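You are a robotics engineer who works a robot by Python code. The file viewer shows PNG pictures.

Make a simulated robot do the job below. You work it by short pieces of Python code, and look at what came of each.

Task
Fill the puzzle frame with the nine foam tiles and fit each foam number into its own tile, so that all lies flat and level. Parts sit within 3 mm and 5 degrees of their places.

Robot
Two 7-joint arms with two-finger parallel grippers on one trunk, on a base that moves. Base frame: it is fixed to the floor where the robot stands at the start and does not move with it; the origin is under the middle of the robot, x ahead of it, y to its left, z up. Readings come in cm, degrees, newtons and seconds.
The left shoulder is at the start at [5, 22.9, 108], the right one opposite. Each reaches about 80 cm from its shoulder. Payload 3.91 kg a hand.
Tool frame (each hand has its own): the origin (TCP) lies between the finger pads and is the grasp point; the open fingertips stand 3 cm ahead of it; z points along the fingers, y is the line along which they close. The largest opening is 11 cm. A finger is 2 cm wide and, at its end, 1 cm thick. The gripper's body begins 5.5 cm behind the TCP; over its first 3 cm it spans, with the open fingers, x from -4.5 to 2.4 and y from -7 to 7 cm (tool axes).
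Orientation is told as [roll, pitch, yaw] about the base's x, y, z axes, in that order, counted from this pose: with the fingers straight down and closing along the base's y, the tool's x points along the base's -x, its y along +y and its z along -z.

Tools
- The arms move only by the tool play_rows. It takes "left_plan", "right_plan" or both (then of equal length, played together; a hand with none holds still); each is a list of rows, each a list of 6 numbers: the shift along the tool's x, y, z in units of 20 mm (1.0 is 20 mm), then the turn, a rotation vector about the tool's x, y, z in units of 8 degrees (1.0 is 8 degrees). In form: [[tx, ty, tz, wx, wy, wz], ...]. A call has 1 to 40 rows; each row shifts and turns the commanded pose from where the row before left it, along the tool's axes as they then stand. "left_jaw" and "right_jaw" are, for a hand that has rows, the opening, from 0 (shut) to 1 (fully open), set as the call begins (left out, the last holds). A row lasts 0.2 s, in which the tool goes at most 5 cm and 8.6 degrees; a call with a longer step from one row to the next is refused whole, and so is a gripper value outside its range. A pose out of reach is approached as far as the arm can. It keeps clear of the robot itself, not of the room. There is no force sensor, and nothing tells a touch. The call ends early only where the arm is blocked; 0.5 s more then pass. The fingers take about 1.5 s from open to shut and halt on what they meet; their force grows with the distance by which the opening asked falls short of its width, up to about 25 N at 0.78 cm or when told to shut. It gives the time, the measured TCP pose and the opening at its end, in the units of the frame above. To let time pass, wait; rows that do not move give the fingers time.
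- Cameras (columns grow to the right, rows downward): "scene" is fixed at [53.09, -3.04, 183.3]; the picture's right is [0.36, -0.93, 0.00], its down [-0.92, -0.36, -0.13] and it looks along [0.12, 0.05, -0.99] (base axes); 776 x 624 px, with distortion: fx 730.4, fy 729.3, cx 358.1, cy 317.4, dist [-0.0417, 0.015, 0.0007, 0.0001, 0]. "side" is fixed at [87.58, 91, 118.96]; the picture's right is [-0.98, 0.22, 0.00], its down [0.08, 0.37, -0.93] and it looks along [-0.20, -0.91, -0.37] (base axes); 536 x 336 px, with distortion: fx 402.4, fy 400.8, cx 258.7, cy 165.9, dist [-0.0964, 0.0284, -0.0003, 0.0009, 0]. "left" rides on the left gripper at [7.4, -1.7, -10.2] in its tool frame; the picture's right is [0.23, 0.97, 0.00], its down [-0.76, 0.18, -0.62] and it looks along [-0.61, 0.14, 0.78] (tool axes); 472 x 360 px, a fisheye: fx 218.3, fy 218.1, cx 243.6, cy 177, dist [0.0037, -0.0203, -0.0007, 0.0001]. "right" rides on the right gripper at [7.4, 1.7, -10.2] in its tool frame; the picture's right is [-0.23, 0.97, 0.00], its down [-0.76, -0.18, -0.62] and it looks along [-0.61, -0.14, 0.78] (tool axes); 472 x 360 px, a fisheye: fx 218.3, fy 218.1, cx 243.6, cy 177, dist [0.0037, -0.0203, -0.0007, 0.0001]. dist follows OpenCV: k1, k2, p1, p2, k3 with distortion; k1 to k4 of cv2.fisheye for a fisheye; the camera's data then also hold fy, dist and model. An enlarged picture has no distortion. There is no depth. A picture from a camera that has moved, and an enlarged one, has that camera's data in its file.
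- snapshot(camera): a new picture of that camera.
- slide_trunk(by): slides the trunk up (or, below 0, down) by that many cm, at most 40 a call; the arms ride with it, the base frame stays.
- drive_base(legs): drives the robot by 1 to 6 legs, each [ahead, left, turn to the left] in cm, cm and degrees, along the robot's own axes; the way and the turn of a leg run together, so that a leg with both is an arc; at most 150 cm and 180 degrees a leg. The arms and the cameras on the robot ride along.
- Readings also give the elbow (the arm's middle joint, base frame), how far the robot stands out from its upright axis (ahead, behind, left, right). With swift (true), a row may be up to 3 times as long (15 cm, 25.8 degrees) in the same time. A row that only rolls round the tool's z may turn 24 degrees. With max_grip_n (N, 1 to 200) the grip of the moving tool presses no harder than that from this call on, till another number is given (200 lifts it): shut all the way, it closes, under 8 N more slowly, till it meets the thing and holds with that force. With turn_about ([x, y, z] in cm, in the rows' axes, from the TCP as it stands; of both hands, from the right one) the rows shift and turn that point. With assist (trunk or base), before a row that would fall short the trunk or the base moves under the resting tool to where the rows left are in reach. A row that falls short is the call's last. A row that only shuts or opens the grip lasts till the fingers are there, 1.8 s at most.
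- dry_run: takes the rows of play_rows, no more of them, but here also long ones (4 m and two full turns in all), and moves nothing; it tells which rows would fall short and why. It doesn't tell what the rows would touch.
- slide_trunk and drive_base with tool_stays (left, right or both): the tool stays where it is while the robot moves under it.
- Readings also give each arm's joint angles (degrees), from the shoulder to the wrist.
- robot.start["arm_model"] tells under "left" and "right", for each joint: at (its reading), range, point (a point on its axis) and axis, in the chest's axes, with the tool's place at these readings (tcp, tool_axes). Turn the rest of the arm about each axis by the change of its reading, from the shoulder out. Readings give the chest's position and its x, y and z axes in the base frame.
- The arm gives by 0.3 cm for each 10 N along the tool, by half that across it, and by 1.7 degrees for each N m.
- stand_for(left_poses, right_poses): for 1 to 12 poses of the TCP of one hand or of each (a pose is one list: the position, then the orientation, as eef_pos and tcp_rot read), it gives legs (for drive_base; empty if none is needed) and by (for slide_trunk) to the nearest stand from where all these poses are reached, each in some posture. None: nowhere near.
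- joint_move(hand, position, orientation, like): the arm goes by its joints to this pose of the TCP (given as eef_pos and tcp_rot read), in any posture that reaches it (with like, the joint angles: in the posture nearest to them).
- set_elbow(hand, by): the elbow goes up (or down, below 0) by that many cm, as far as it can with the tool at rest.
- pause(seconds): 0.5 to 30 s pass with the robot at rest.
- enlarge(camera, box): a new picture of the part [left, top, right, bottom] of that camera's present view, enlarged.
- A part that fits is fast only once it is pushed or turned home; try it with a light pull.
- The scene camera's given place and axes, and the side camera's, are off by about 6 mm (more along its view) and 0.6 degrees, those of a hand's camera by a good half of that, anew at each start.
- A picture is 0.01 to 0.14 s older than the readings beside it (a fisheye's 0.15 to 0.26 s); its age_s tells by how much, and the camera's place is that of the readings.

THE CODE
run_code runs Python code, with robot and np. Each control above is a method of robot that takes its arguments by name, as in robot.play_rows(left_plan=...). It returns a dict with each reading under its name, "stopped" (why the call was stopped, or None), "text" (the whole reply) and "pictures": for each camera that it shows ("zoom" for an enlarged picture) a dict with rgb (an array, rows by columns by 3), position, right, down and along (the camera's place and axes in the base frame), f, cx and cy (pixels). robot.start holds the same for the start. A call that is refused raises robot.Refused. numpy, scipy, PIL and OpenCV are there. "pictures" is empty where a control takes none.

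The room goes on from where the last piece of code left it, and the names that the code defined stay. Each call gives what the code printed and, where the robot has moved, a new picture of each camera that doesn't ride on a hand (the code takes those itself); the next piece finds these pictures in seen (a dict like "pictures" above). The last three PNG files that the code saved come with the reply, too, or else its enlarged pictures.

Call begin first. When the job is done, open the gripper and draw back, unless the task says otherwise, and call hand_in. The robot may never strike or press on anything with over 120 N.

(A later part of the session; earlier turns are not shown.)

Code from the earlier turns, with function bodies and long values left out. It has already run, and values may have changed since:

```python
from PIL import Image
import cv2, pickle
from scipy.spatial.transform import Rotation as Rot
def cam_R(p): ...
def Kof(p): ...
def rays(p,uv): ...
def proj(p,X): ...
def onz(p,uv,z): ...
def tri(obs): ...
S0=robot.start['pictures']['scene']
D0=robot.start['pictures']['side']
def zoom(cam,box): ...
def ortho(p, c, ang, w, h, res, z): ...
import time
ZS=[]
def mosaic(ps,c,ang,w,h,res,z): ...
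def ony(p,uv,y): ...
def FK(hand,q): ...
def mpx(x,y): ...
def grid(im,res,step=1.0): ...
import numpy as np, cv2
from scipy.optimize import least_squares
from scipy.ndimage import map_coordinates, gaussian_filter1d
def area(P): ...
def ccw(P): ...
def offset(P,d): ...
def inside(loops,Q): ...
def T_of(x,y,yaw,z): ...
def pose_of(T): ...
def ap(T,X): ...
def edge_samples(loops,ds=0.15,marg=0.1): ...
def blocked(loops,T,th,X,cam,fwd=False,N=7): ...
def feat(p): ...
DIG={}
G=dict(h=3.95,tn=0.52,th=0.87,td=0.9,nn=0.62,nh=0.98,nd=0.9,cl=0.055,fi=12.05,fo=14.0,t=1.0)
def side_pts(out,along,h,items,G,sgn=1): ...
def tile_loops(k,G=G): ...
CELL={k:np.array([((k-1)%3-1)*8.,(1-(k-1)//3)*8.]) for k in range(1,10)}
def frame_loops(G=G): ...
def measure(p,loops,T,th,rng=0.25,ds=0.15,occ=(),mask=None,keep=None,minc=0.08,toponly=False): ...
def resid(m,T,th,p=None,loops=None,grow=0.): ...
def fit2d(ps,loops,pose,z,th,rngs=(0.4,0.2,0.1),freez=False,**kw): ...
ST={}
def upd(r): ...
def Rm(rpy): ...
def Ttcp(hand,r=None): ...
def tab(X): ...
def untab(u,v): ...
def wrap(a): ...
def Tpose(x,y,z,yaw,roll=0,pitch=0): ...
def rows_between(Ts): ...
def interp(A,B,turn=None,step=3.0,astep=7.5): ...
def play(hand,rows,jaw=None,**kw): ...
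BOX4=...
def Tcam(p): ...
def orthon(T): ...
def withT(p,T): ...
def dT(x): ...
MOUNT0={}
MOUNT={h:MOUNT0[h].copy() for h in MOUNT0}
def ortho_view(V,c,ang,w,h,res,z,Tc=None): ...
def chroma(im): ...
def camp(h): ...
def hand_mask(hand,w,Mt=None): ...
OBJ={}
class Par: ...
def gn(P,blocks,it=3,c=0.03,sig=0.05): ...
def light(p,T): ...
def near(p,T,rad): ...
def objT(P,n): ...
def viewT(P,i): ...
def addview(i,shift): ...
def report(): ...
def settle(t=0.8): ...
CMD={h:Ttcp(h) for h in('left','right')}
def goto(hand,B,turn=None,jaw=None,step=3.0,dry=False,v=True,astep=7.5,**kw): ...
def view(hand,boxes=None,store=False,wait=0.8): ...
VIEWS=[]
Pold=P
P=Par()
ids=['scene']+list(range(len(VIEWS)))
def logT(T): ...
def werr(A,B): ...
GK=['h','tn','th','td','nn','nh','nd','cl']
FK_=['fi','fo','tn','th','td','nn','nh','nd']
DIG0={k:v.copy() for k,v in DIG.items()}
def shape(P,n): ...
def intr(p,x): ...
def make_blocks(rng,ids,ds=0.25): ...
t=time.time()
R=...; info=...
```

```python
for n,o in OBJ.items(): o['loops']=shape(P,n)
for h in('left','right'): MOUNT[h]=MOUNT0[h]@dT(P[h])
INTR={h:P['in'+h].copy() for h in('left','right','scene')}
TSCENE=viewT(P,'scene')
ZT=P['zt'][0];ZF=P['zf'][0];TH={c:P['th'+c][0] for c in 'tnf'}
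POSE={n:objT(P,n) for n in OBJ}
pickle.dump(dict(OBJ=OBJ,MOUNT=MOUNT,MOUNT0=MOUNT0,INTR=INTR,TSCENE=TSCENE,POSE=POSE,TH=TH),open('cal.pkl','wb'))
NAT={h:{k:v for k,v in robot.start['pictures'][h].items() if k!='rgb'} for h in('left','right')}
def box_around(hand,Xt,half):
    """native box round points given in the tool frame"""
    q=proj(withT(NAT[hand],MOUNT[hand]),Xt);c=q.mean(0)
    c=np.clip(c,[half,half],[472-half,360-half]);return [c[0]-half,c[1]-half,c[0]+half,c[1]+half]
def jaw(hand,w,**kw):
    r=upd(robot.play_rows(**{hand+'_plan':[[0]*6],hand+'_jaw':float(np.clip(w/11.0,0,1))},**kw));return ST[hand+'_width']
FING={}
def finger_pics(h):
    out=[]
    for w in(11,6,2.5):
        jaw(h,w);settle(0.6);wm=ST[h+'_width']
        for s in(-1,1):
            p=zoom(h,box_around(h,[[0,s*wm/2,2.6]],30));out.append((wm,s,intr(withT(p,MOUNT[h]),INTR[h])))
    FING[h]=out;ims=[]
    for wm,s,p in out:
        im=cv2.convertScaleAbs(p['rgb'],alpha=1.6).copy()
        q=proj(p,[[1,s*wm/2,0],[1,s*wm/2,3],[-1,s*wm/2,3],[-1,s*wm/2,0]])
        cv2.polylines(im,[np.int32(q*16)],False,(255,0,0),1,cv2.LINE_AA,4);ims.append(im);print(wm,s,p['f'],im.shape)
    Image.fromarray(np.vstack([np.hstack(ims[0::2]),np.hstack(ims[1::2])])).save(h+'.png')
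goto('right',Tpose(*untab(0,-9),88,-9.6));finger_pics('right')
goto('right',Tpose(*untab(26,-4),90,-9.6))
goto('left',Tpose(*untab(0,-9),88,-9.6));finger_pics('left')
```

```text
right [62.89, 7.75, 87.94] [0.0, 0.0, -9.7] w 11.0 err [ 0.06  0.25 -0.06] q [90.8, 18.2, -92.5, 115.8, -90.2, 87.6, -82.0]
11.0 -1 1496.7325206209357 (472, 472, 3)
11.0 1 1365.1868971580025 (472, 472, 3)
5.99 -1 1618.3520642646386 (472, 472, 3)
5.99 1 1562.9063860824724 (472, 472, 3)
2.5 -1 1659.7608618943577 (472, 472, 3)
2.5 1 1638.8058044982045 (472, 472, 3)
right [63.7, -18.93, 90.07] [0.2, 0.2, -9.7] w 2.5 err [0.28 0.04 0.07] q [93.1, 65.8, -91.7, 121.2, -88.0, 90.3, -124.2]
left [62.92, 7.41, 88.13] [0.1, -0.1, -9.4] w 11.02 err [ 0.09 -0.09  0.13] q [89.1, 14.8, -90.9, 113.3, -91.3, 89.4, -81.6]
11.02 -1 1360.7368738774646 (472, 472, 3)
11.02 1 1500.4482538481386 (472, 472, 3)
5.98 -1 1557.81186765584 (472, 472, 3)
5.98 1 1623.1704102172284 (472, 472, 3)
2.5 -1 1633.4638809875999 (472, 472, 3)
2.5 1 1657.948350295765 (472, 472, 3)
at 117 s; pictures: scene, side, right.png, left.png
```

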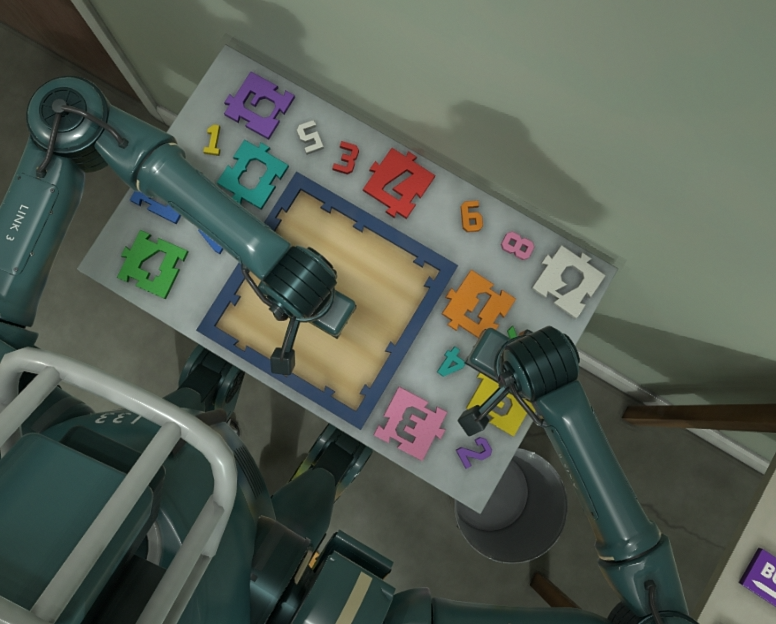

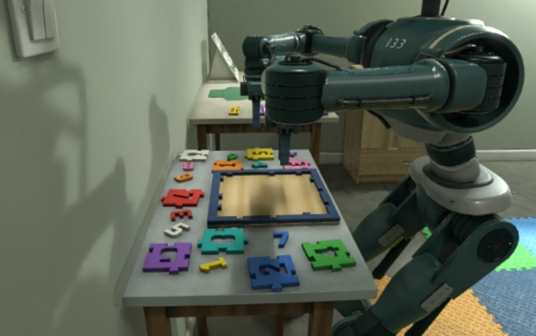

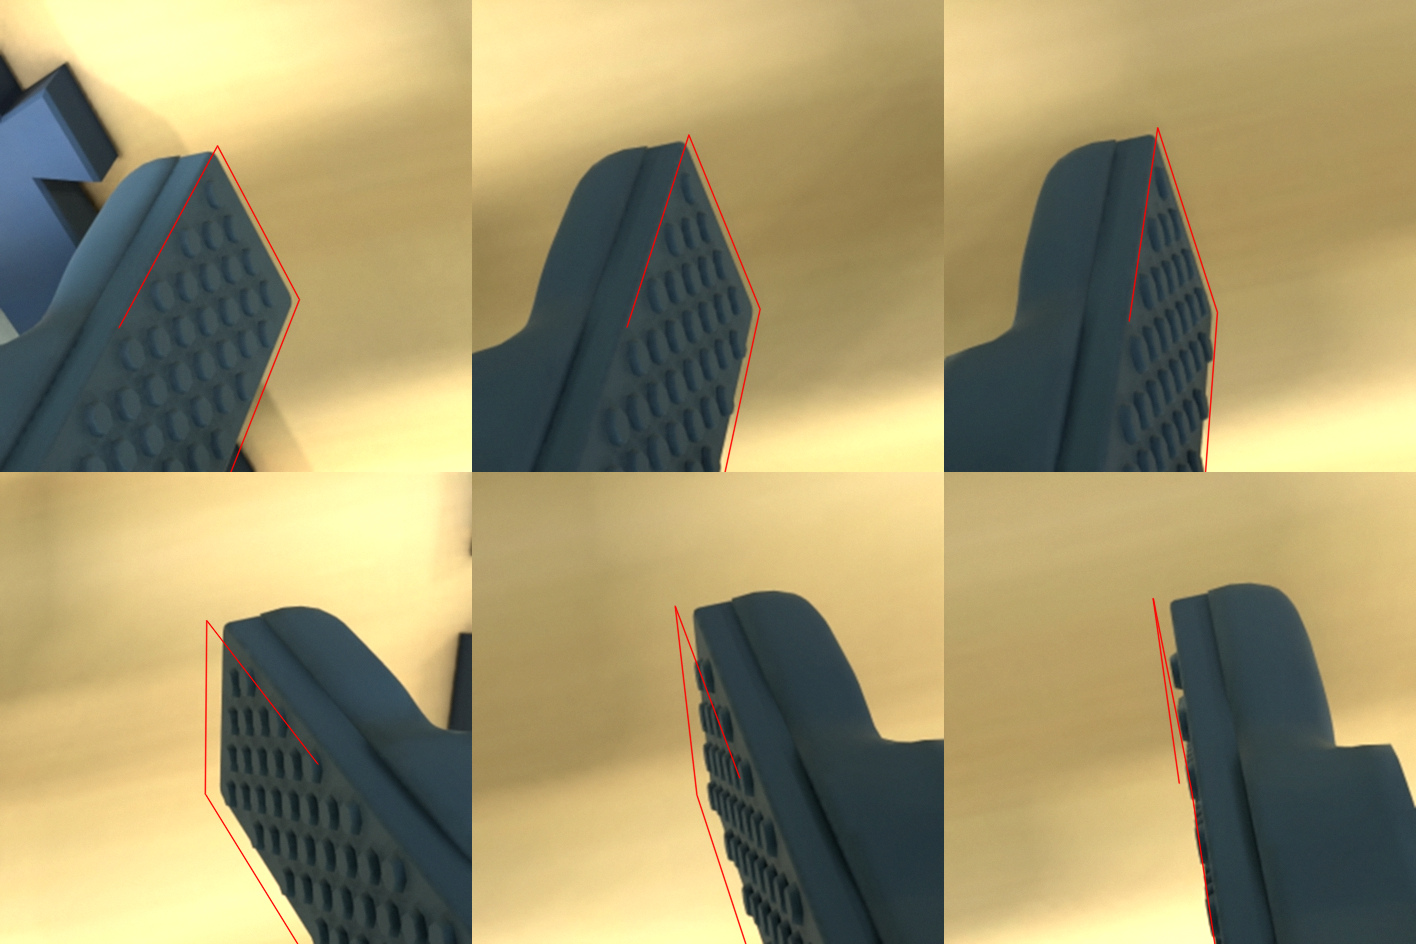

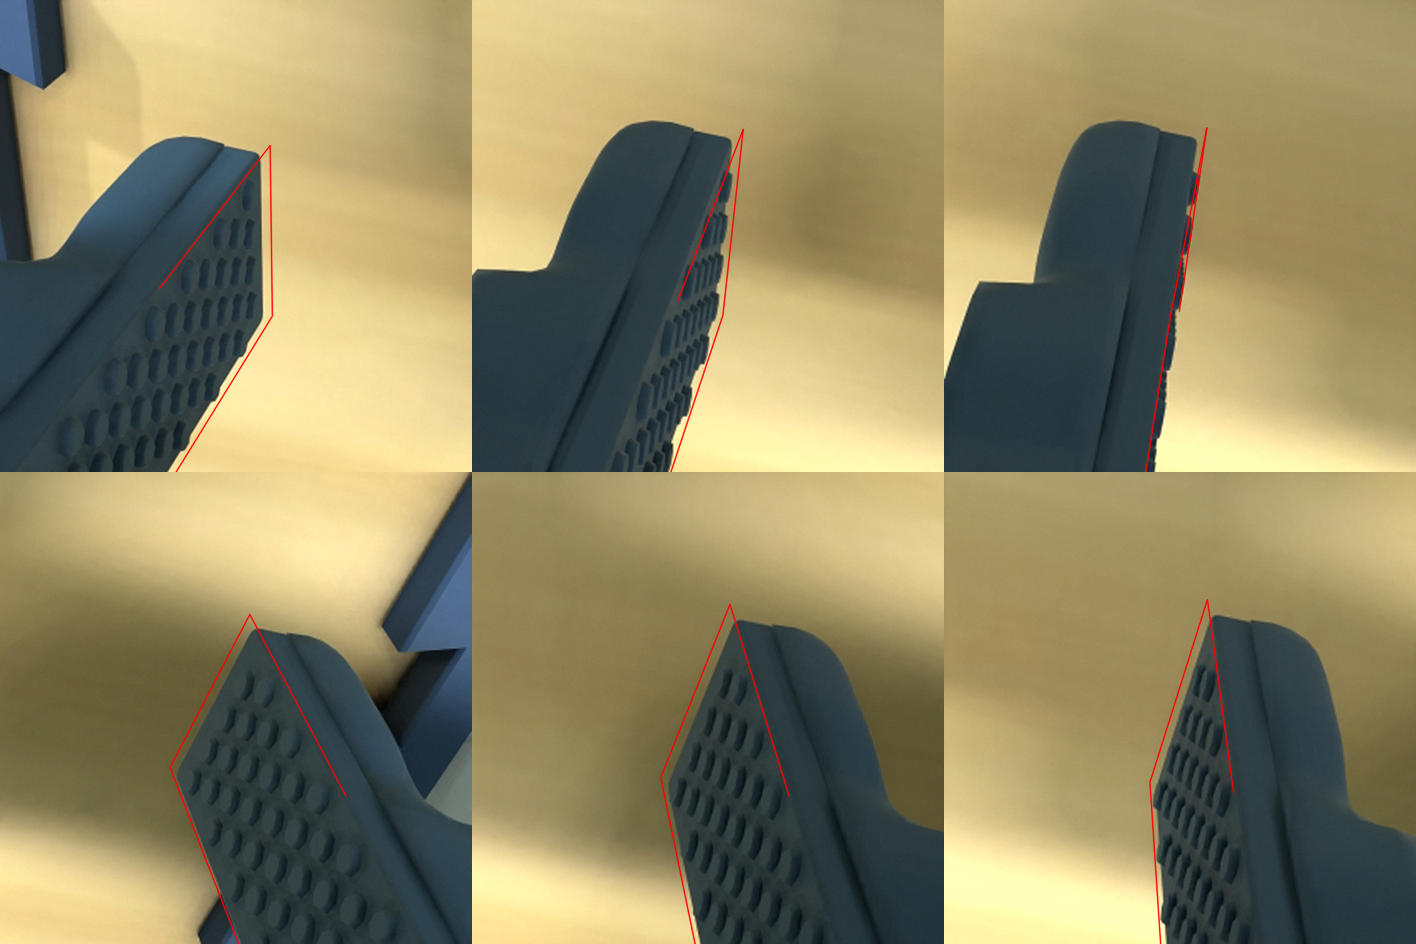

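```python
TIP={}
for h in('left','right'):
    data=[]
    for wm,s,p in FING[h]:
        g=cv2.GaussianBlur(p['rgb'][...,0].astype(np.float32),(0,0),0.7)
        graz=abs(s*wm/2-MOUNT[h][1,3])<2.5
        for x in (np.linspace(0.7,0.85,4) if graz else np.linspace(-0.7,0.8,12)):
            ys=s*(wm/2+np.linspace(-0.15,0.35,101));q=proj(p,np.c_[np.full(101,x),ys,np.full(101,3.)])
            v=map_coordinates(g,[q[:,1],q[:,0]],order=1);i=np.argmax(v<(v[:5].mean()+v[-5:].mean())/2)
            data.append((wm,s,rays(p,q[i])[0]))
    c=MOUNT[h][:3,3]
    f=lambda x:[c[1]+d[1]/d[2]*(x[0]-c[2])-(s*(wm/2+x[1])+x[2]) for wm,s,d in data]
    o=least_squares(f,[3,0.1,0],loss='soft_l1',f_scale=0.01);TIP[h]=o.x;print(h,'ztip,gap,y0',o.x,np.median(abs(o.fun)))
```

```text
left ztip,gap,y0 [ 2.907  0.067 -0.005] 0.003572911773059295
right ztip,gap,y0 [2.932 0.087 0.051] 0.003601178867688404
at 117 s; pictures: none, as the robot has not moved
```

```python
TIPZ={h:TIP[h][0]+0.01 for h in TIP};Y0={h:TIP[h][2] for h in TIP}
HELD={'left':None,'right':None}   # name, T tool->obj
def thick(n): return TH[n[0]]
def RAD(n): return {'t':6.,'n':3.,'f':20.}[n[0]]
def dW(T,x):
    """move T by x: shift in base axes, turn about its own origin"""
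    T=T.copy();T[:3,:3]=Rot.from_rotvec(np.radians(x[3:6])).as_matrix()@T[:3,:3];T[:3,3]+=x[:3];return T
def crowd_mask(n,poses,hm):
    others=[(m,T) for m,T in poses.items() if m!=n and np.linalg.norm(T[:2,3]-poses[n][:2,3])<RAD(m)+RAD(n)+3]
    def mask(p,X,q):
        ok=hm(p,X,q) if hm else np.ones(len(X),bool)
        for m,T in others:
            L=[offset(l,0.17) for l in OBJ[m]['loops']];Tu=T.copy();Tu[:3,3]+=T[:3,2]*0.12
            k=np.where(ok)[0]
            if len(k): ok[k]&=~blocked(L,Tu,thick(m)+0.12,X[k],p['position'],N=5)
        return ok
    return mask
def cam_ps(V,Tc): return [intr(withT(p,Tc),INTR[V['hand']]) for p in V['ps']]
def locate(V,sig=None,rngs=(0.3,0.15,0.09),hsig=(.2,.2,.08,1,1,2),skip=(),upd_=True,ds=0.18,camsig=(.07,.07,.06,.08,.08,.08),v=True):
    h=V['hand'];sig=sig or {}
    if h=='scene': Tc0=TSCENE;hm=None;held=None;camsig=[1e-3]*6
    else: Tc0=orthon(Tcam(V['ps'][0]))@np.linalg.inv(MOUNT0[h])@MOUNT[h];hm=hand_mask(h,V['w']);held=HELD[h];Mi=np.linalg.inv(MOUNT[h])
    Q=Par();Q.add('c',np.zeros(6),camsig)
    busy=[x[0] for x in HELD.values() if x]
    names=[n for n in OBJ if n not in skip and n not in busy and any(near(p,POSE[n],RAD(n)) for p in cam_ps(V,Tc0))]
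    for n in names: Q.add(n,np.zeros(6),sig.get(n,[.002]*6 if n=='f' else [.01,.01,.003,.02,.02,.1]))
    if held: names.append(held[0]);Q.add(held[0],np.zeros(6),hsig)
    def cT(Q): return dW(Tc0,Q['c'])
    def oT(Q,n): return cT(Q)@Mi@dW(held[1],Q[n]) if held and n==held[0] else dW(POSE[n],Q[n])
    for rng in rngs:
        ps=cam_ps(V,cT(Q));poses={n:oT(Q,n) for n in names};blocks=[];inf=[]
        for n in names:
            mk=crowd_mask(n,poses,hm)
            ms=[measure(p,OBJ[n]['loops'],poses[n],thick(n),rng,ds=ds*(0.6 if n[0]=='n' else 1),mask=mk) for p in ps if near(p,poses[n],RAD(n))];ms=[m for m in ms if m and len(m['S'])>2]
            if not ms: continue
            def f(Q,ms=ms,n=n):
                Tc=cT(Q);T=oT(Q,n);return np.concatenate([resid(m,T,thick(n),withT({k:x for k,x in m['p'].items() if k not in('rgb','_F')},Tc)) for m in ms])
            blocks.append((f,['c',n]));inf.append((n,ms))
        R=gn(Q,blocks,3,c=max(0.02,rng/4),sig=0.04)
    out=dict(Tc=cT(Q),poses={n:oT(Q,n) for n in names},q={n:(len(r),round(float(np.median(abs(r))),3),round(float(np.mean(abs(r)<0.035)),2)) for r,(n,_) in zip(R,inf)},Q=Q,inf=inf)
    if h!='scene': out['Tt']=out['Tc']@Mi
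    if held:
        out['Th']=dW(held[1],Q[held[0]])
        if upd_: HELD[h]=(held[0],out['Th'])
    if upd_:
        for n in sig:
            if n in out['poses']: POSE[n]=out['poses'][n]
    if v: print(' cam',Q['c'].round(2),{n:x for n,x in out['q'].items()})
    V['L']=out;return out
def overlay(V,fn='a.png',extra=(),gain=1.3):
    L=V['L'];ims=[]
    for p in cam_ps(V,L['Tc']):
        im=cv2.convertScaleAbs(p['rgb'],alpha=gain)
        for n,T,col in [(n,T,(255,255,255)) for n,T in L['poses'].items()]+list(extra):
            for l in OBJ[n]['loops']:
                X=ap(T,np.c_[l,np.zeros(len(l))])
                if ((X-p['position'])@p['along']).min()>0.5:
                    ov=im.copy();cv2.polylines(ov,[np.int32(np.clip(proj(p,X),-9e3,9e3)*16)],True,col,1,cv2.LINE_AA,4);im=cv2.addWeighted(ov,.6,im,.4,0)
        H,W=(472,472) if V['hand']!='scene' else (628,776)
        o=np.zeros((H,W,3),np.uint8);o[:im.shape[0],:im.shape[1]]=im[:H,:W];ims.append(o)
    k=2 if len(ims)<=4 else 3
    while len(ims)%k: ims.append(ims[0]*0)
    Image.fromarray(np.vstack([np.hstack(ims[i:i+k]) for i in range(0,len(ims),k)])).save(fn)
def dense(l,ds=0.03):
    return np.concatenate([np.linspace(a,b,max(2,int(np.linalg.norm(b-a)/ds)),endpoint=False) for a,b in zip(l,np.roll(l,-1,0))])
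def grasp(n,rel,off,T=None,marg=0.45):
    """rel: hand yaw minus piece yaw; off: shift of the fingers along the hand's forward way. Gives T obj->tool (z at top face), width, contact overlap, room"""
    a=np.radians(rel);fw=np.array([-np.sin(a),np.cos(a)]);lf=np.array([-np.cos(a),-np.sin(a)])
    D=dense(OBJ[n]['loops'][0]);x=D@fw-off;y=D@lf;k=abs(x)<1.0
    y1,y0=y[k].max(),y[k].min();c1=x[k&(y>y1-0.015)];c0=x[k&(y<y0+0.015)]
    k2=abs(x)<1.15;safe=max(y[k2].max()-y1,y0-y[k2].min())
    ov=(max(c0.min(),c1.min()),min(c0.max(),c1.max()))
    Tg=np.eye(4);Tg[:2,0]=-fw;Tg[:2,1]=lf;Tg[2,2]=-1;Tg[:2,3]=fw*off+lf*(y0+y1)/2
    W=(POSE[n] if T is None else T)@Tg;w=y1-y0;room={}
    for s in(1,-1):
        rect=np.array([[-1,w/2],[1,w/2],[1,w/2+marg+1.0],[-1,w/2+marg+1.0]])*[1,s];F=ap(W,np.c_[dense(rect,0.1),np.zeros(len(dense(rect,0.1)))])[:,:2]
        for m in OBJ:
            if m==n or POSE[m][2,3]<W[2,3]-0.5: continue
            l=dense(OBJ[m]['loops'][0],0.1);O=ap(POSE[m],np.c_[l,np.zeros(len(l))])[:,:2]
            d=np.linalg.norm(F[:,None]-O[None],axis=2).min()
            if d<0.8: room[m]=round(float(min(d,room.get(m,9))),2)
    return dict(n=n,Tg=Tg,w=w,ov=np.round(ov,2),safe=round(safe,2),room=room,yaw=wrap(pose_of(POSE[n])[2]+rel),rel=rel,marg=marg)
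def show(g): print(g['n'],'rel',g['rel'],'w %.2f'%g['w'],'overlap',g['ov'],'safe',g['safe'],'room',g['room'],'hand yaw %.1f'%g['yaw'],'at',tab((POSE[g['n']]@g['Tg'])[:3,3])[0][:2])
for a in[('t1',0,1.5),('t2',0,0.4),('t3',180,0.4),('t4',0,-0.2),('t5',0,1.2),('t6',-90,-1.7),('t7',180,0.3),('t8',0,-1.3),('t9',0,0.8)]: show(grasp(*a))
Sc=withT(S0,TSCENE)
print('wall foot',tab(onz(Sc,[(590,372),(620,391),(150,118)],0)),'table',tab(onz(Sc,[(225,45),(618,266),(78,269),(481,513)],76.1)))
t=time.time();V=view('left');L=locate(V);overlay(V);print(time.time()-t,werr(L['Tt'],CMD['left']))
```

```text
t1 rel 0 w 7.91 overlap [-0.84  0.98] safe 0.0 room {'f': 0.35, 'n9': 0.33} hand yaw -12.8 at [19.801  6.321]
t2 rel 0 w 8.81 overlap [-0.54  0.44] safe 0.0 room {} hand yaw -5.8 at [-30.353  -3.412]
t3 rel 180 w 8.81 overlap [-0.44  0.97] safe 0.0 room {'f': 0.25} hand yaw -6.8 at [ 20.069 -14.738]
t4 rel 0 w 8.81 overlap [-0.64  0.98] safe 0.0 room {} hand yaw -2.7 at [-25.685 -14.744]
t5 rel 0 w 9.71 overlap [-0.44  0.44] safe 0.0 room {} hand yaw -9.8 at [29.48  -4.003]
t6 rel -90 w 8.81 overlap [-0.74  0.94] safe 0.0 room {} hand yaw -8.8 at [-25.073  13.171]
t7 rel 180 w 8.81 overlap [-0.44  0.54] safe 0.0 room {} hand yaw -12.8 at [-0.385 15.42 ]
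t8 rel 0 w 7.91 overlap [-0.97  0.64] safe 0.0 room {'n1': 0.74, 'f': 0.31} hand yaw -9.8 at [-19.703   3.663]
t9 rel 0 w 8.81 overlap [-0.84  0.84] safe 0.0 room {'n8': 0.57} hand yaw -14.4 at [28.996 15.719]
wall foot [[ 57.023  20.675   0.   ]
 [ 65.817  20.35    0.   ]
 [-74.303  20.408   0.   ]] table [[-34.909  20.89   76.1  ]
 [ 34.299  21.145  76.1  ]
 [-34.93  -20.505  76.1  ]
 [ 34.413 -20.685  76.1  ]]
 cam [-0.09 -0.03  0.03  0.05 -0.09 -0.04] {'t1': (26, 0.007, 0.96), 'n1': (92, 0.01, 0.76), 't2': (4, 0.057, 0.0), 't3': (13, 0.021, 1.0), 't4': (33, 0.013, 1.0), 'n7': (121, 0.009, 1.0), 't8': (173, 0.006, 0.97), 'f': (887, 0.004, 0.97)}
9.223773956298828 [ 0.065  0.011  0.14  -0.06  -0.145  0.145]
at 118 s; pictures: scene, side, a.png
```

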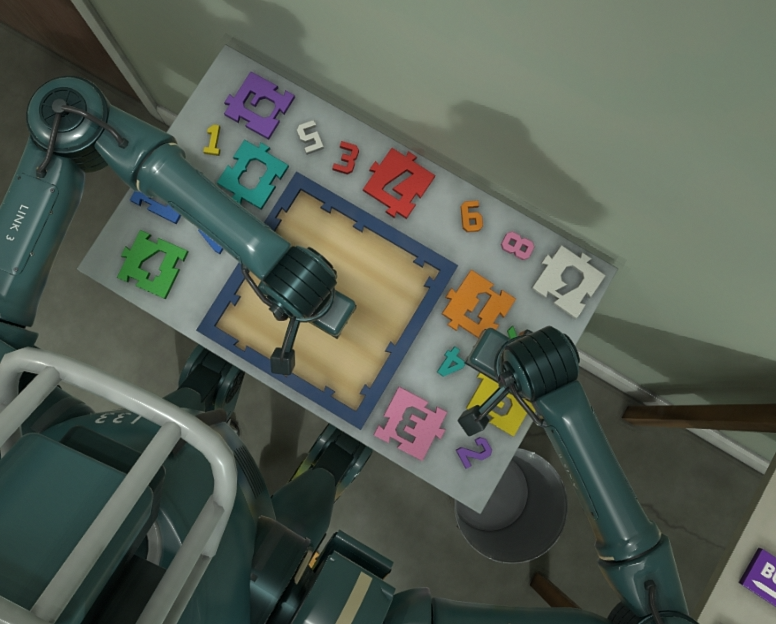

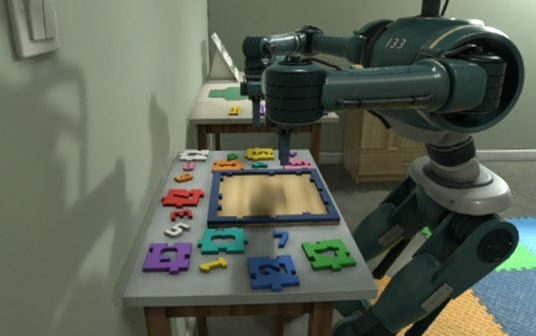

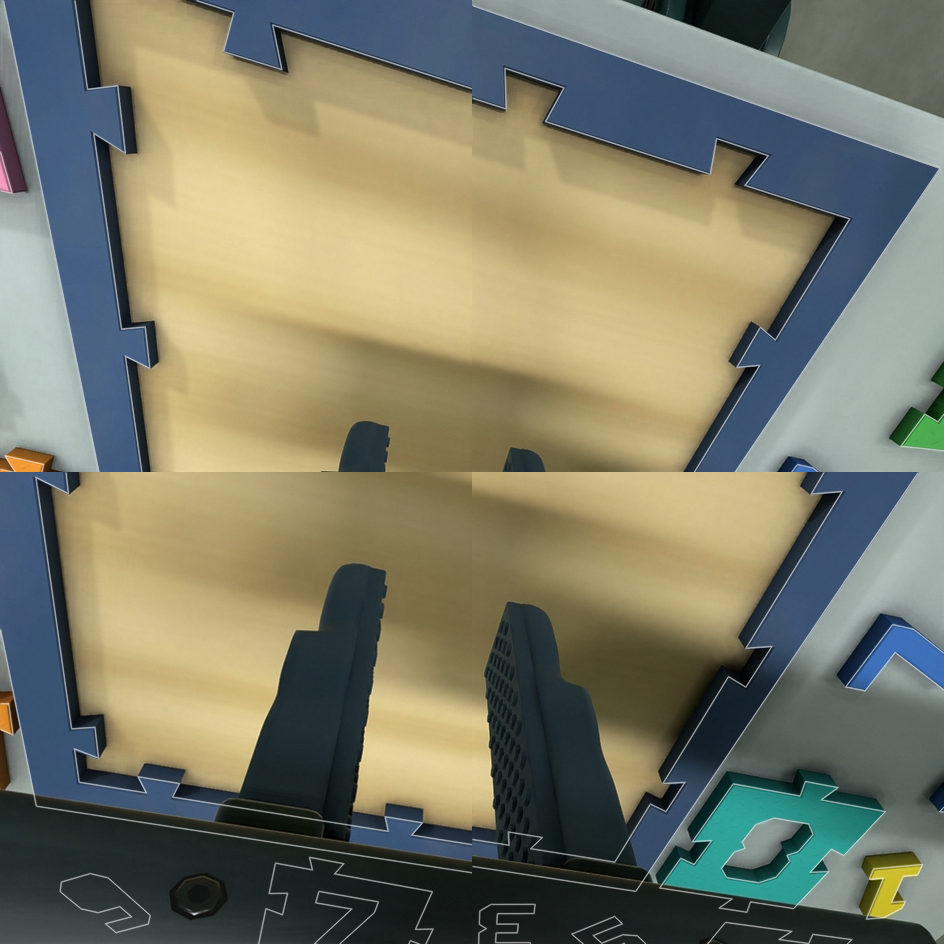

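```python
def corrected(hand,Tt,want):
    e=werr(Tt,CMD[hand]);return dW(want,-e)
def up(T,dz): T=T.copy();T[2,3]+=dz;return T
def yaw_of(T): return np.degrees(np.arctan2(-T[1,0],-T[0,0]))
def level(T): return Tpose(*T[:3,3],yaw_of(T))
def grasp_pose(hand,g,depth):
    W=level(POSE[g['n']]@g['Tg']);W[:3,3]-=W[:3,1]*Y0[hand];W[2,3]+=TIPZ[hand]-depth;return W
def boxes_for(hand,n):
    return BOX4[hand]+([box_around(hand,[[0,0,2.9]],48)] if n[0]=='n' else [])
FREE=[.15,.15,.01,.05,.05,1.5]
def approach(hand,g,depth=0.42,turn=None,safe=6):
    n=g['n'];W=grasp_pose(hand,g,depth)
    if CMD[hand][2,3]<W[2,3]+safe-0.5: goto(hand,up(CMD[hand],W[2,3]+safe-CMD[hand][2,3]),v=False)
    d=goto(hand,up(W,safe),turn,dry=True)
    if 'every row' not in d: raise RuntimeError(d)
    goto(hand,up(W,safe),turn,jaw=min(1,(g['w']+2*g['marg'])/11),max_grip_n=8)
    goto(hand,up(W,1.6),step=1.5,v=False)
    V=view(hand,boxes_for(hand,n));L=locate(V,{n:FREE});W=grasp_pose(hand,g,depth);print(' hover err',werr(L['Tt'],up(W,1.6)).round(2),'w',V['w'])
    goto(hand,corrected(hand,L['Tt'],W),step=0.5,v=False)
    for i in range(3):
        V=view(hand,boxes_for(hand,n));L=locate(V,{n:FREE});W=grasp_pose(hand,g,depth);e=werr(L['Tt'],W);print(' grip err',e.round(2))
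        if abs(e[:2]).max()<0.07 and abs(e[2])<0.05 and abs(e[3:]).max()<0.35 or i==2: break
        goto(hand,corrected(hand,L['Tt'],W),v=False)
    return V
g=grasp('t2',0,0.4)
V=approach('left',g);overlay(V)
c=proj(D0,ST['left_eef_pos'])[0]+[0,12]
z=zoom('side',[c[0]-45,c[1]-28,c[0]+45,c[1]+28]);Image.fromarray(z['rgb']).save('b.png')
```

```text
left [73.48, 36.41, 85.37] [-0.1, 0.1, -6.1] w 9.72 err [ 0.08 -0.09 -0.08] q [84.7, 68.8, -91.0, 118.6, -94.3, 85.6, -126.9]
 cam [ 0.03  0.04  0.06  0.02 -0.04  0.02] {'n1': (63, 0.01, 0.81), 't2': (419, 0.007, 0.98), 't4': (72, 0.004, 0.97), 'n7': (70, 0.006, 1.0), 't8': (18, 0.004, 1.0)}
 hover err [ 0.09  0.03 -0.05 -0.28  0.07  0.05] w 9.72
 cam [ 0.06  0.07 -0.13 -0.02 -0.04  0.05] {'n1': (28, 0.009, 1.0), 't2': (413, 0.006, 0.98), 't4': (73, 0.007, 0.99), 'n7': (51, 0.005, 1.0), 't8': (4, 0.004, 1.0)}
 grip err [-0.04 -0.02  0.02  0.49 -0.11  0.09]
 cam [ 0.05  0.01 -0.05 -0.02  0.01  0.05] {'n1': (28, 0.005, 1.0), 't2': (412, 0.006, 0.99), 't4': (72, 0.006, 0.99), 'n7': (52, 0.006, 1.0), 't8': (5, 0.006, 1.0)}
 grip err [-0.02  0.02  0.01 -0.16  0.1   0.09]
at 126 s; pictures: scene, side, a.png, b.png
```

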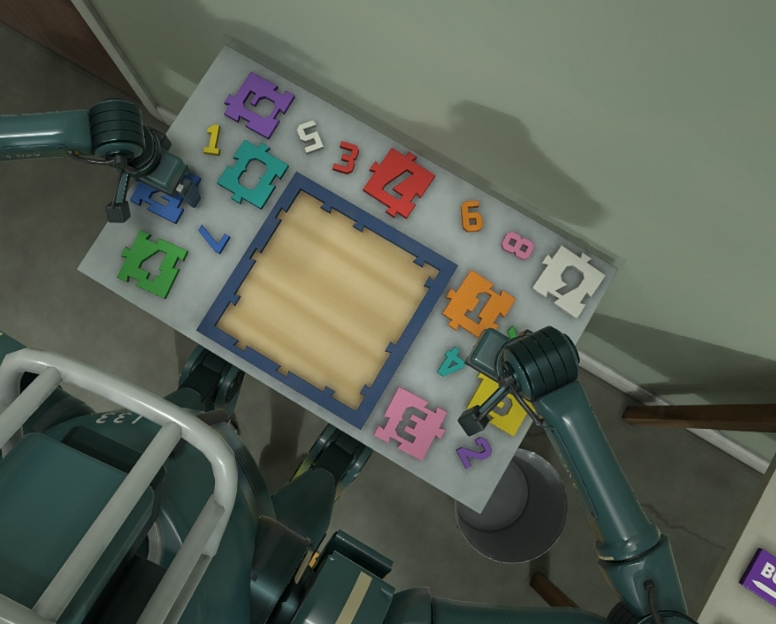

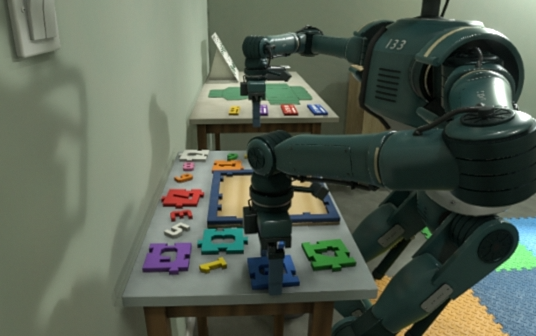

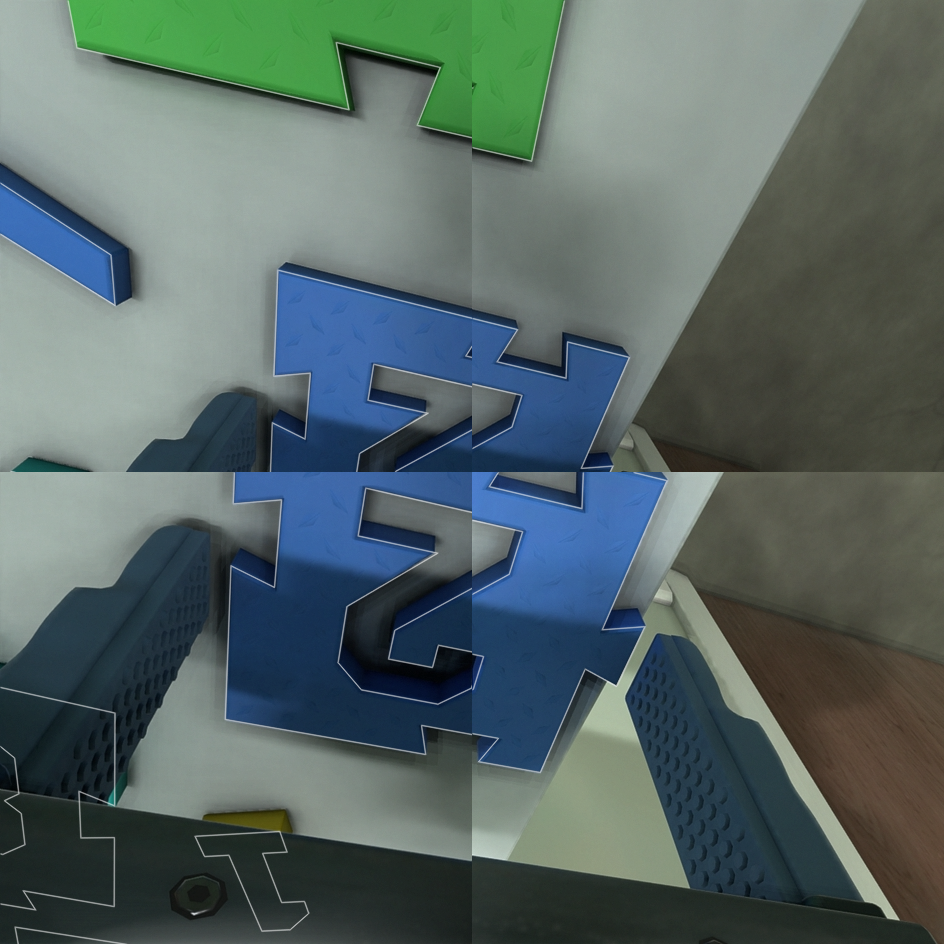

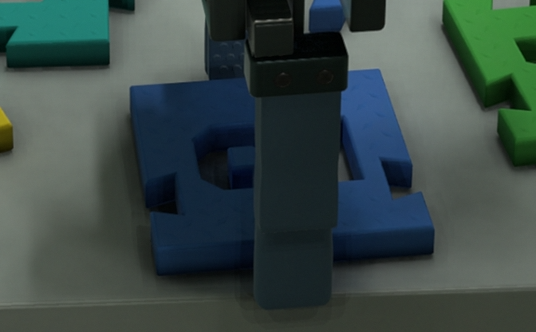

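```python
def held_str(hand):
    n,Th=HELD[hand];tilt=np.degrees(np.arcsin(Th[:2,2]));return '%s in hand at %s tilt %s'%(n,Th[:3,3].round(3),tilt.round(2))
def close_lift(hand,g,N=10,lift=3.0):
    n=g['n'];w=jaw(hand,0,max_grip_n=N);settle(0.8);print(' closed',w,ST[hand+'_width'],'expected',round(g['w'],2))
    V=view(hand,boxes_for(hand,n),wait=0);L=locate(V,{n:[.15,.15,.03,.3,.3,1.5]})
    HELD[hand]=(n,np.linalg.inv(L['Tt'])@POSE[n]);print(' ',held_str(hand))
    goto(hand,up(CMD[hand],lift),step=0.75,v=False)
    V=view(hand,boxes_for(hand,n));L=locate(V,hsig=(.1,.1,.05,1,1,1));print(' ',held_str(hand),'w',V['w'])
    return V
V=close_lift('left',g);overlay(V)
c=proj(D0,ST['left_eef_pos'])[0]+[0,12]
z=zoom('side',[c[0]-45,c[1]-28,c[0]+45,c[1]+28]);Image.fromarray(z['rgb']).save('b.png')
```

```text
closed 8.79 8.78 expected 8.81
 cam [ 0.04  0.01 -0.04 -0.   -0.01  0.06] {'n1': (28, 0.003, 1.0), 't2': (375, 0.006, 0.98), 't4': (72, 0.005, 0.99), 'n7': (52, 0.004, 1.0), 't8': (6, 0.003, 1.0)}
  t2 in hand at [ 0.377 -0.465  2.516] tilt [ 0.26 -0.23]
 cam [ 0.04  0.03 -0.01  0.02 -0.04 -0.  ] {'n1': (90, 0.008, 0.88), 't4': (77, 0.008, 0.88), 'n7': (96, 0.006, 1.0), 't8': (28, 0.003, 1.0), 't2': (374, 0.007, 0.99)}
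  t2 in hand at [ 0.381 -0.466  2.516] tilt [ 0.09 -0.07] w 8.78
at 130 s; pictures: scene, side, a.png, b.png
```

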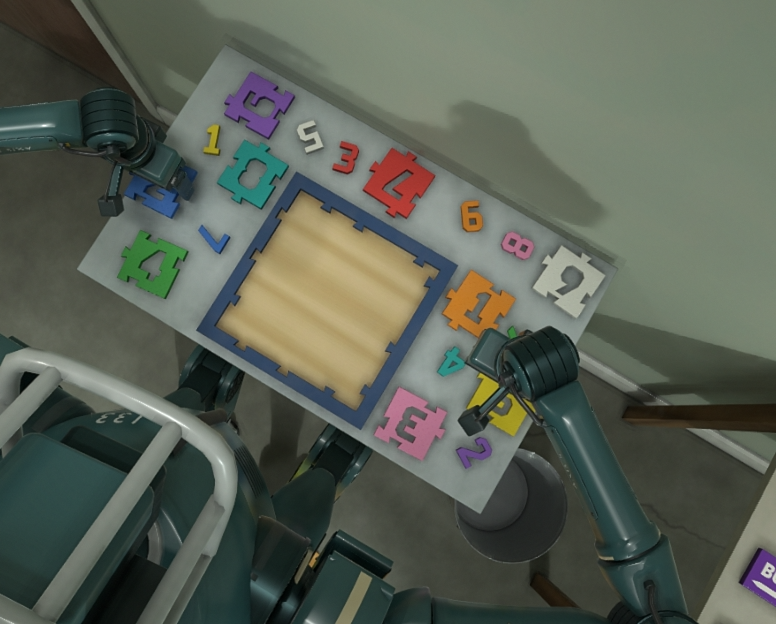

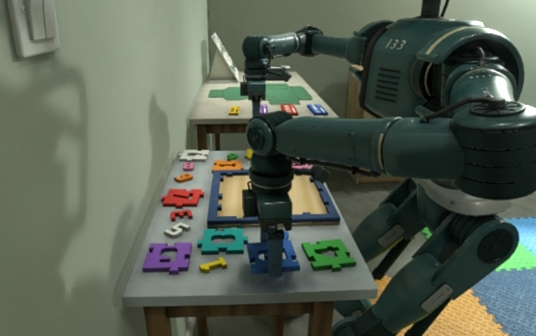

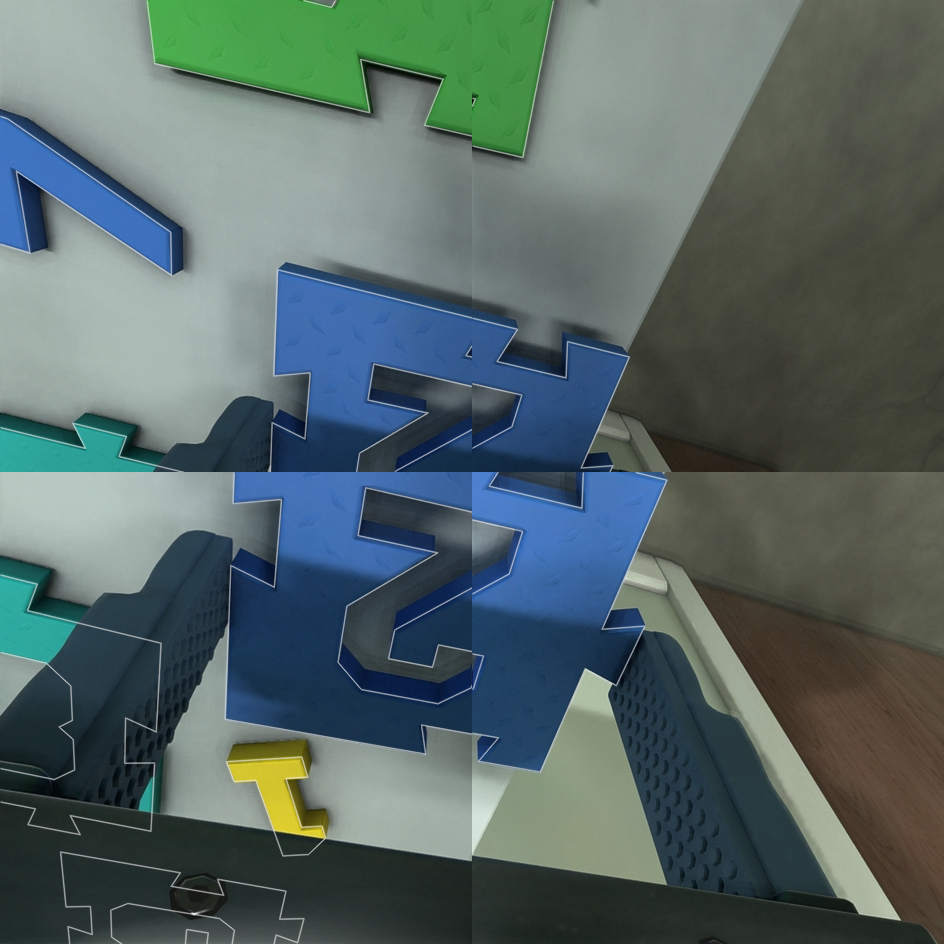

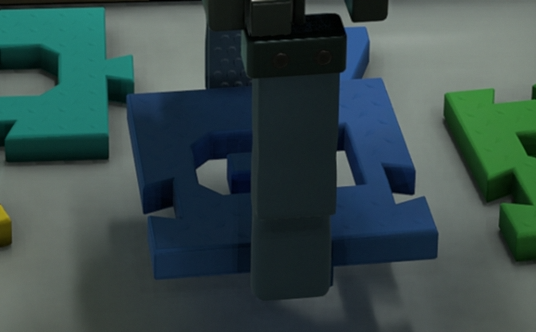

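```python
ZSEAT=ZF-TH['f']+TH['t']
PLACED=[]
TOFF={}
def target(n):
    k=int(n[1])
    if n[0]=='t':
        T=POSE['f']@dT(np.r_[CELL[k]+TOFF.get(n,np.zeros(2)),0,0,0,0])
    else: T=POSE['t%d'%k]@dT(np.r_[P['ho%d'%k],0,0,0,TOFF.get(n,0)])
    return T_of(*pose_of(T)[:3],ZSEAT)
def tool_for(hand,Tobj): return Tobj@np.linalg.inv(HELD[hand][1])
def loose(): return {n:[.03,.03,.01,.05,.05,.3] for n in PLACED}
def look_held(hand,dz,tgt=None,v=True):
    n=HELD[hand][0];V=view(hand,boxes_for(hand,n));L=locate(V,loose(),hsig=(.05,.05,.03,.5,.5,.5),v=v)
    e=werr(L['poses'][n],up(tgt if tgt is not None else target(n),dz));print(' piece err',e.round(3),held_str(hand));return V,L,e
def carry(hand,turn=None,tgt=None,dz=1.25,safe=4.5):
    n=HELD[hand][0];Tg=tgt if tgt is not None else target(n);W=level(tool_for(hand,up(Tg,safe)))
    if CMD[hand][2,3]<W[2,3]-0.3: goto(hand,up(CMD[hand],W[2,3]-CMD[hand][2,3]),v=False)
    d=goto(hand,W,turn,dry=True)
    if 'every row' not in d: raise RuntimeError(d)
    goto(hand,W,turn,step=2.5,astep=6)
    goto(hand,tool_for(hand,up(Tg,dz+0.6)),step=1,v=False)
    V,L,e=look_held(hand,dz+0.6,tgt)
    goto(hand,corrected(hand,L['Tt'],tool_for(hand,up(tgt if tgt is not None else target(n),dz))),step=0.4,v=False)
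    return align(hand,dz,tgt)
def align(hand,dz,tgt=None,tol=0.02,atol=0.15,it=5,gain=0.8):
    n=HELD[hand][0]
    for i in range(it):
        V,L,e=look_held(hand,dz,tgt,v=(i==0))
        if (abs(e[:2]).max()<tol and abs(e[2])<0.06 and abs(e[5])<atol and abs(e[3:5]).max()<0.5) or i==it-1: break
        c=-e*gain;c[3:5]*=(abs(e[3:5])>0.25)*0.7
        A=L['poses'][n];D=dW(A,c)@np.linalg.inv(A);goto(hand,D@CMD[hand],v=False)
    return V
V=carry('left');overlay(V,extra=[('t2',target('t2'),(255,0,0))])
```

```text
left [74.43, 5.87, 84.97] [0.0, 0.2, -9.6] w 8.78 err [-0.09 -0.13  0.09] q [85.5, 13.1, -92.3, 88.8, -94.2, 86.6, -104.5]
 cam [-0.09  0.01  0.03 -0.03 -0.02  0.01] {'n3': (44, 0.016, 0.8), 't6': (18, 0.023, 0.72), 't7': (74, 0.008, 0.91), 't8': (33, 0.012, 0.94), 'f': (192, 0.012, 0.67), 't2': (373, 0.006, 0.98)}
 piece err [-0.134 -0.021  0.203  0.03  -0.435 -0.07 ] t2 in hand at [ 0.385 -0.466  2.506] tilt [ 0.5  -0.17]
 cam [-0.14  0.09 -0.04  0.01 -0.05 -0.01] {'n3': (32, 0.016, 0.81), 't6': (11, 0.007, 1.0), 't7': (48, 0.008, 0.98), 't8': (22, 0.011, 0.86), 'f': (211, 0.025, 0.76), 't2': (373, 0.006, 0.96)}
 piece err [ 0.077 -0.02  -0.011 -0.043 -0.026 -0.005] t2 in hand at [ 0.389 -0.467  2.502] tilt [ 0.52 -0.15]
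 piece err [-0.054  0.053 -0.016 -0.071 -0.065 -0.048] t2 in hand at [ 0.389 -0.467  2.501] tilt [ 0.53 -0.16]
 piece err [ 0.066 -0.009 -0.013 -0.066 -0.07  -0.051] t2 in hand at [ 0.389 -0.467  2.501] tilt [ 0.52 -0.17]
 piece err [ 0.073 -0.004 -0.014 -0.089 -0.056 -0.044] t2 in hand at [ 0.389 -0.467  2.501] tilt [ 0.51 -0.14]
 piece err [-0.019 -0.04  -0.019 -0.096 -0.058 -0.036] t2 in hand at [ 0.389 -0.467  2.501] tilt [ 0.52 -0.15]
at 142 s; pictures: scene, side, a.png
```

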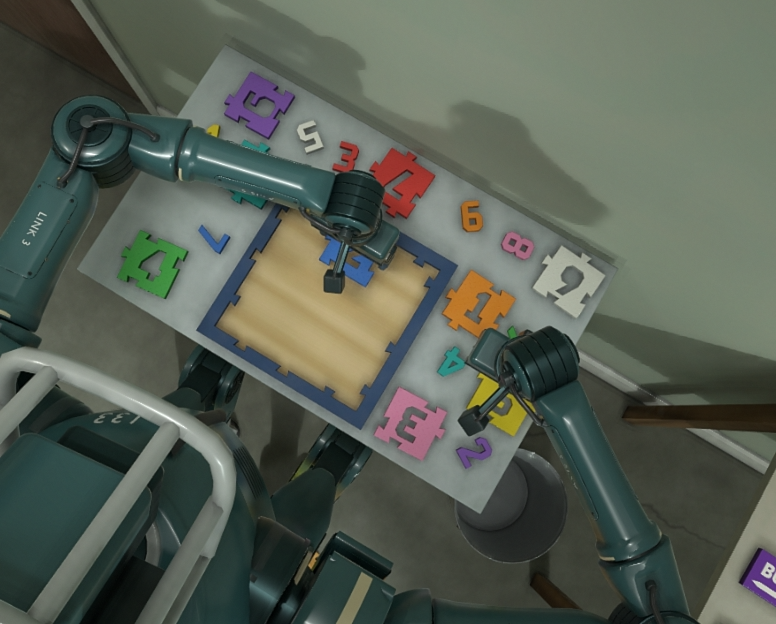

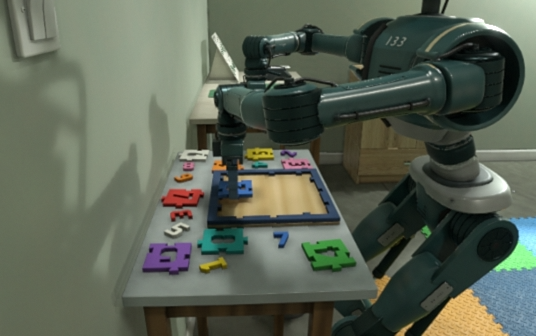

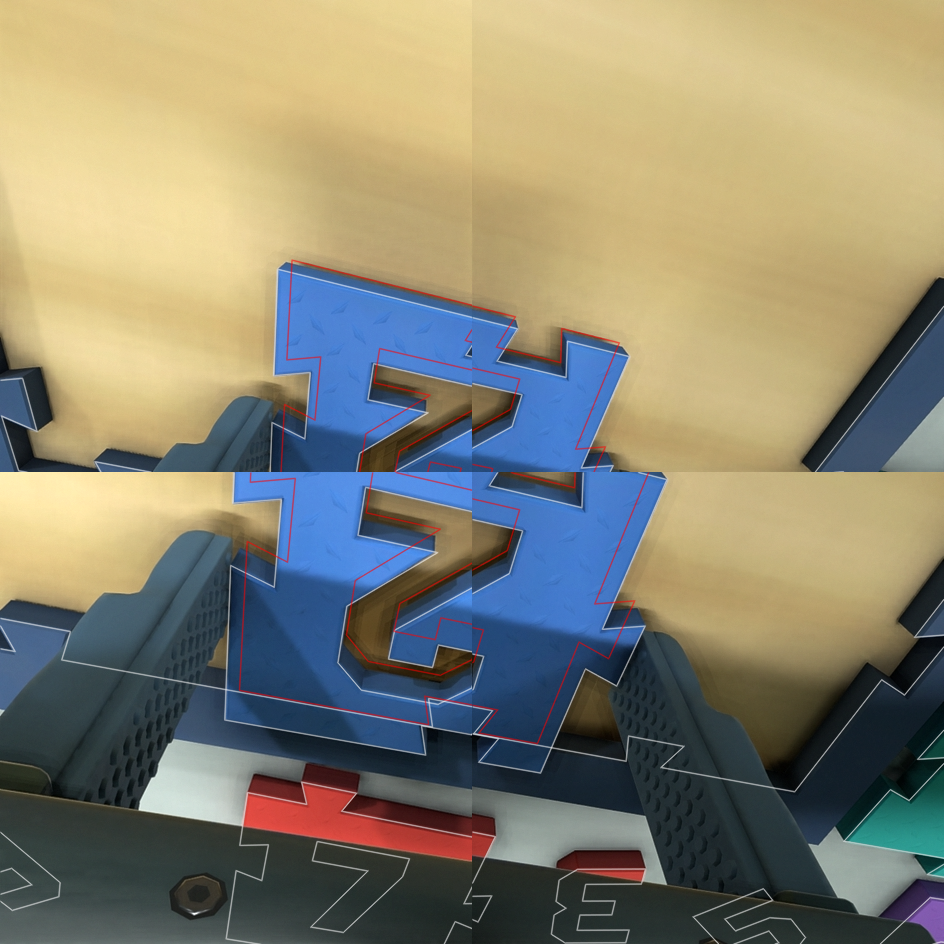

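```python
WIDE={'left':[[50,70,170,220],[330,70,450,220]],'right':[[40,70,160,220],[320,70,440,220]]}
def boxes_for(hand,n):
    return BOX4[hand]+WIDE[hand]+([box_around(hand,[[0,0,2.9]],48)] if n[0]=='n' else [])
for i in range(3):
    V,L,e=look_held('left',1.25);print(V['ps'][0]['position'],ST['left_eef_pos'],werr(L['Tt'],CMD['left']))
overlay(V)
def resplot(V,fn='b.png',names=None,k=10):
    L=V['L'];ps=cam_ps(V,L['Tc']);ims=[cv2.convertScaleAbs(p['rgb'],alpha=1.2) for p in ps]
    for n,ms in L['inf']:
        if names and n not in names: continue
        for m in ms:
            j=[i for i,p in enumerate(ps) if p['rgb'] is m['p']['rgb']][0];r=resid(m,L['poses'][n],thick(n),ps[j])
            for uv,nn,rr,sc in zip(m['uv'],m['n'],r,m['sc']):
                cv2.line(ims[j],tuple(np.int32(uv*16)),tuple(np.int32((uv-nn*rr*sc*k)*16)),(0,255,0) if abs(rr)<0.035 else (255,0,0),1,cv2.LINE_AA,4)
    out=[]
    for im in ims: o=np.zeros((472,472,3),np.uint8);o[:im.shape[0],:im.shape[1]]=im[:472,:472];out.append(o)
    while len(out)%3: out.append(out[0]*0)
    Image.fromarray(np.vstack([np.hstack(out[i:i+3]) for i in range(0,len(out),3)])).save(fn)
resplot(V)
```

```text
cam [-0.17  0.05  0.1  -0.   -0.21 -0.09] {'t1': (98, 0.015, 0.82), 'n1': (104, 0.04, 0.36), 'n3': (28, 0.016, 0.86), 't6': (61, 0.012, 0.89), 't7': (46, 0.007, 1.0), 'n7': (121, 0.012, 0.77), 't8': (222, 0.01, 0.87), 'n8': (12, 0.028, 0.83), 't9': (49, 0.025, 0.67), 'f': (520, 0.028, 0.58), 't2': (374, 0.006, 0.96)}
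 piece err [-0.012 -0.024 -0.029 -0.163 -0.132 -0.067] t2 in hand at [ 0.389 -0.467  2.501] tilt [ 0.52 -0.16]
[67.22  5.5  91.63] [74.53, 5.86, 81.53] [-0.012 -0.026  0.117 -0.15  -0.129 -0.277]
 cam [-0.17  0.04  0.1  -0.   -0.21 -0.09] {'t1': (98, 0.014, 0.83), 'n1': (104, 0.039, 0.34), 'n3': (27, 0.017, 0.89), 't6': (61, 0.012, 0.87), 't7': (46, 0.007, 1.0), 'n7': (121, 0.012, 0.76), 't8': (222, 0.011, 0.86), 'n8': (12, 0.028, 0.83), 't9': (49, 0.022, 0.67), 'f': (520, 0.028, 0.57), 't2': (373, 0.006, 0.96)}
 piece err [-0.01  -0.019 -0.03  -0.167 -0.136 -0.061] t2 in hand at [ 0.389 -0.467  2.501] tilt [ 0.53 -0.15]
[67.22  5.51 91.62] [74.53, 5.86, 81.52] [-0.011 -0.021  0.115 -0.148 -0.125 -0.273]
 cam [-0.17  0.04  0.1  -0.   -0.21 -0.09] {'t1': (98, 0.014, 0.84), 'n1': (104, 0.04, 0.35), 'n3': (27, 0.016, 0.89), 't6': (61, 0.011, 0.85), 't7': (46, 0.007, 1.0), 'n7': (121, 0.012, 0.75), 't8': (222, 0.01, 0.88), 'n8': (12, 0.027, 0.83), 't9': (49, 0.022, 0.63), 'f': (520, 0.028, 0.57), 't2': (373, 0.006, 0.96)}
 piece err [-0.01  -0.021 -0.029 -0.162 -0.129 -0.059] t2 in hand at [ 0.389 -0.467  2.501] tilt [ 0.52 -0.16]
[67.22  5.51 91.63] [74.53, 5.86, 81.53] [-0.011 -0.023  0.116 -0.149 -0.126 -0.272]
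at 144 s; pictures: scene, side, a.png, b.png
```

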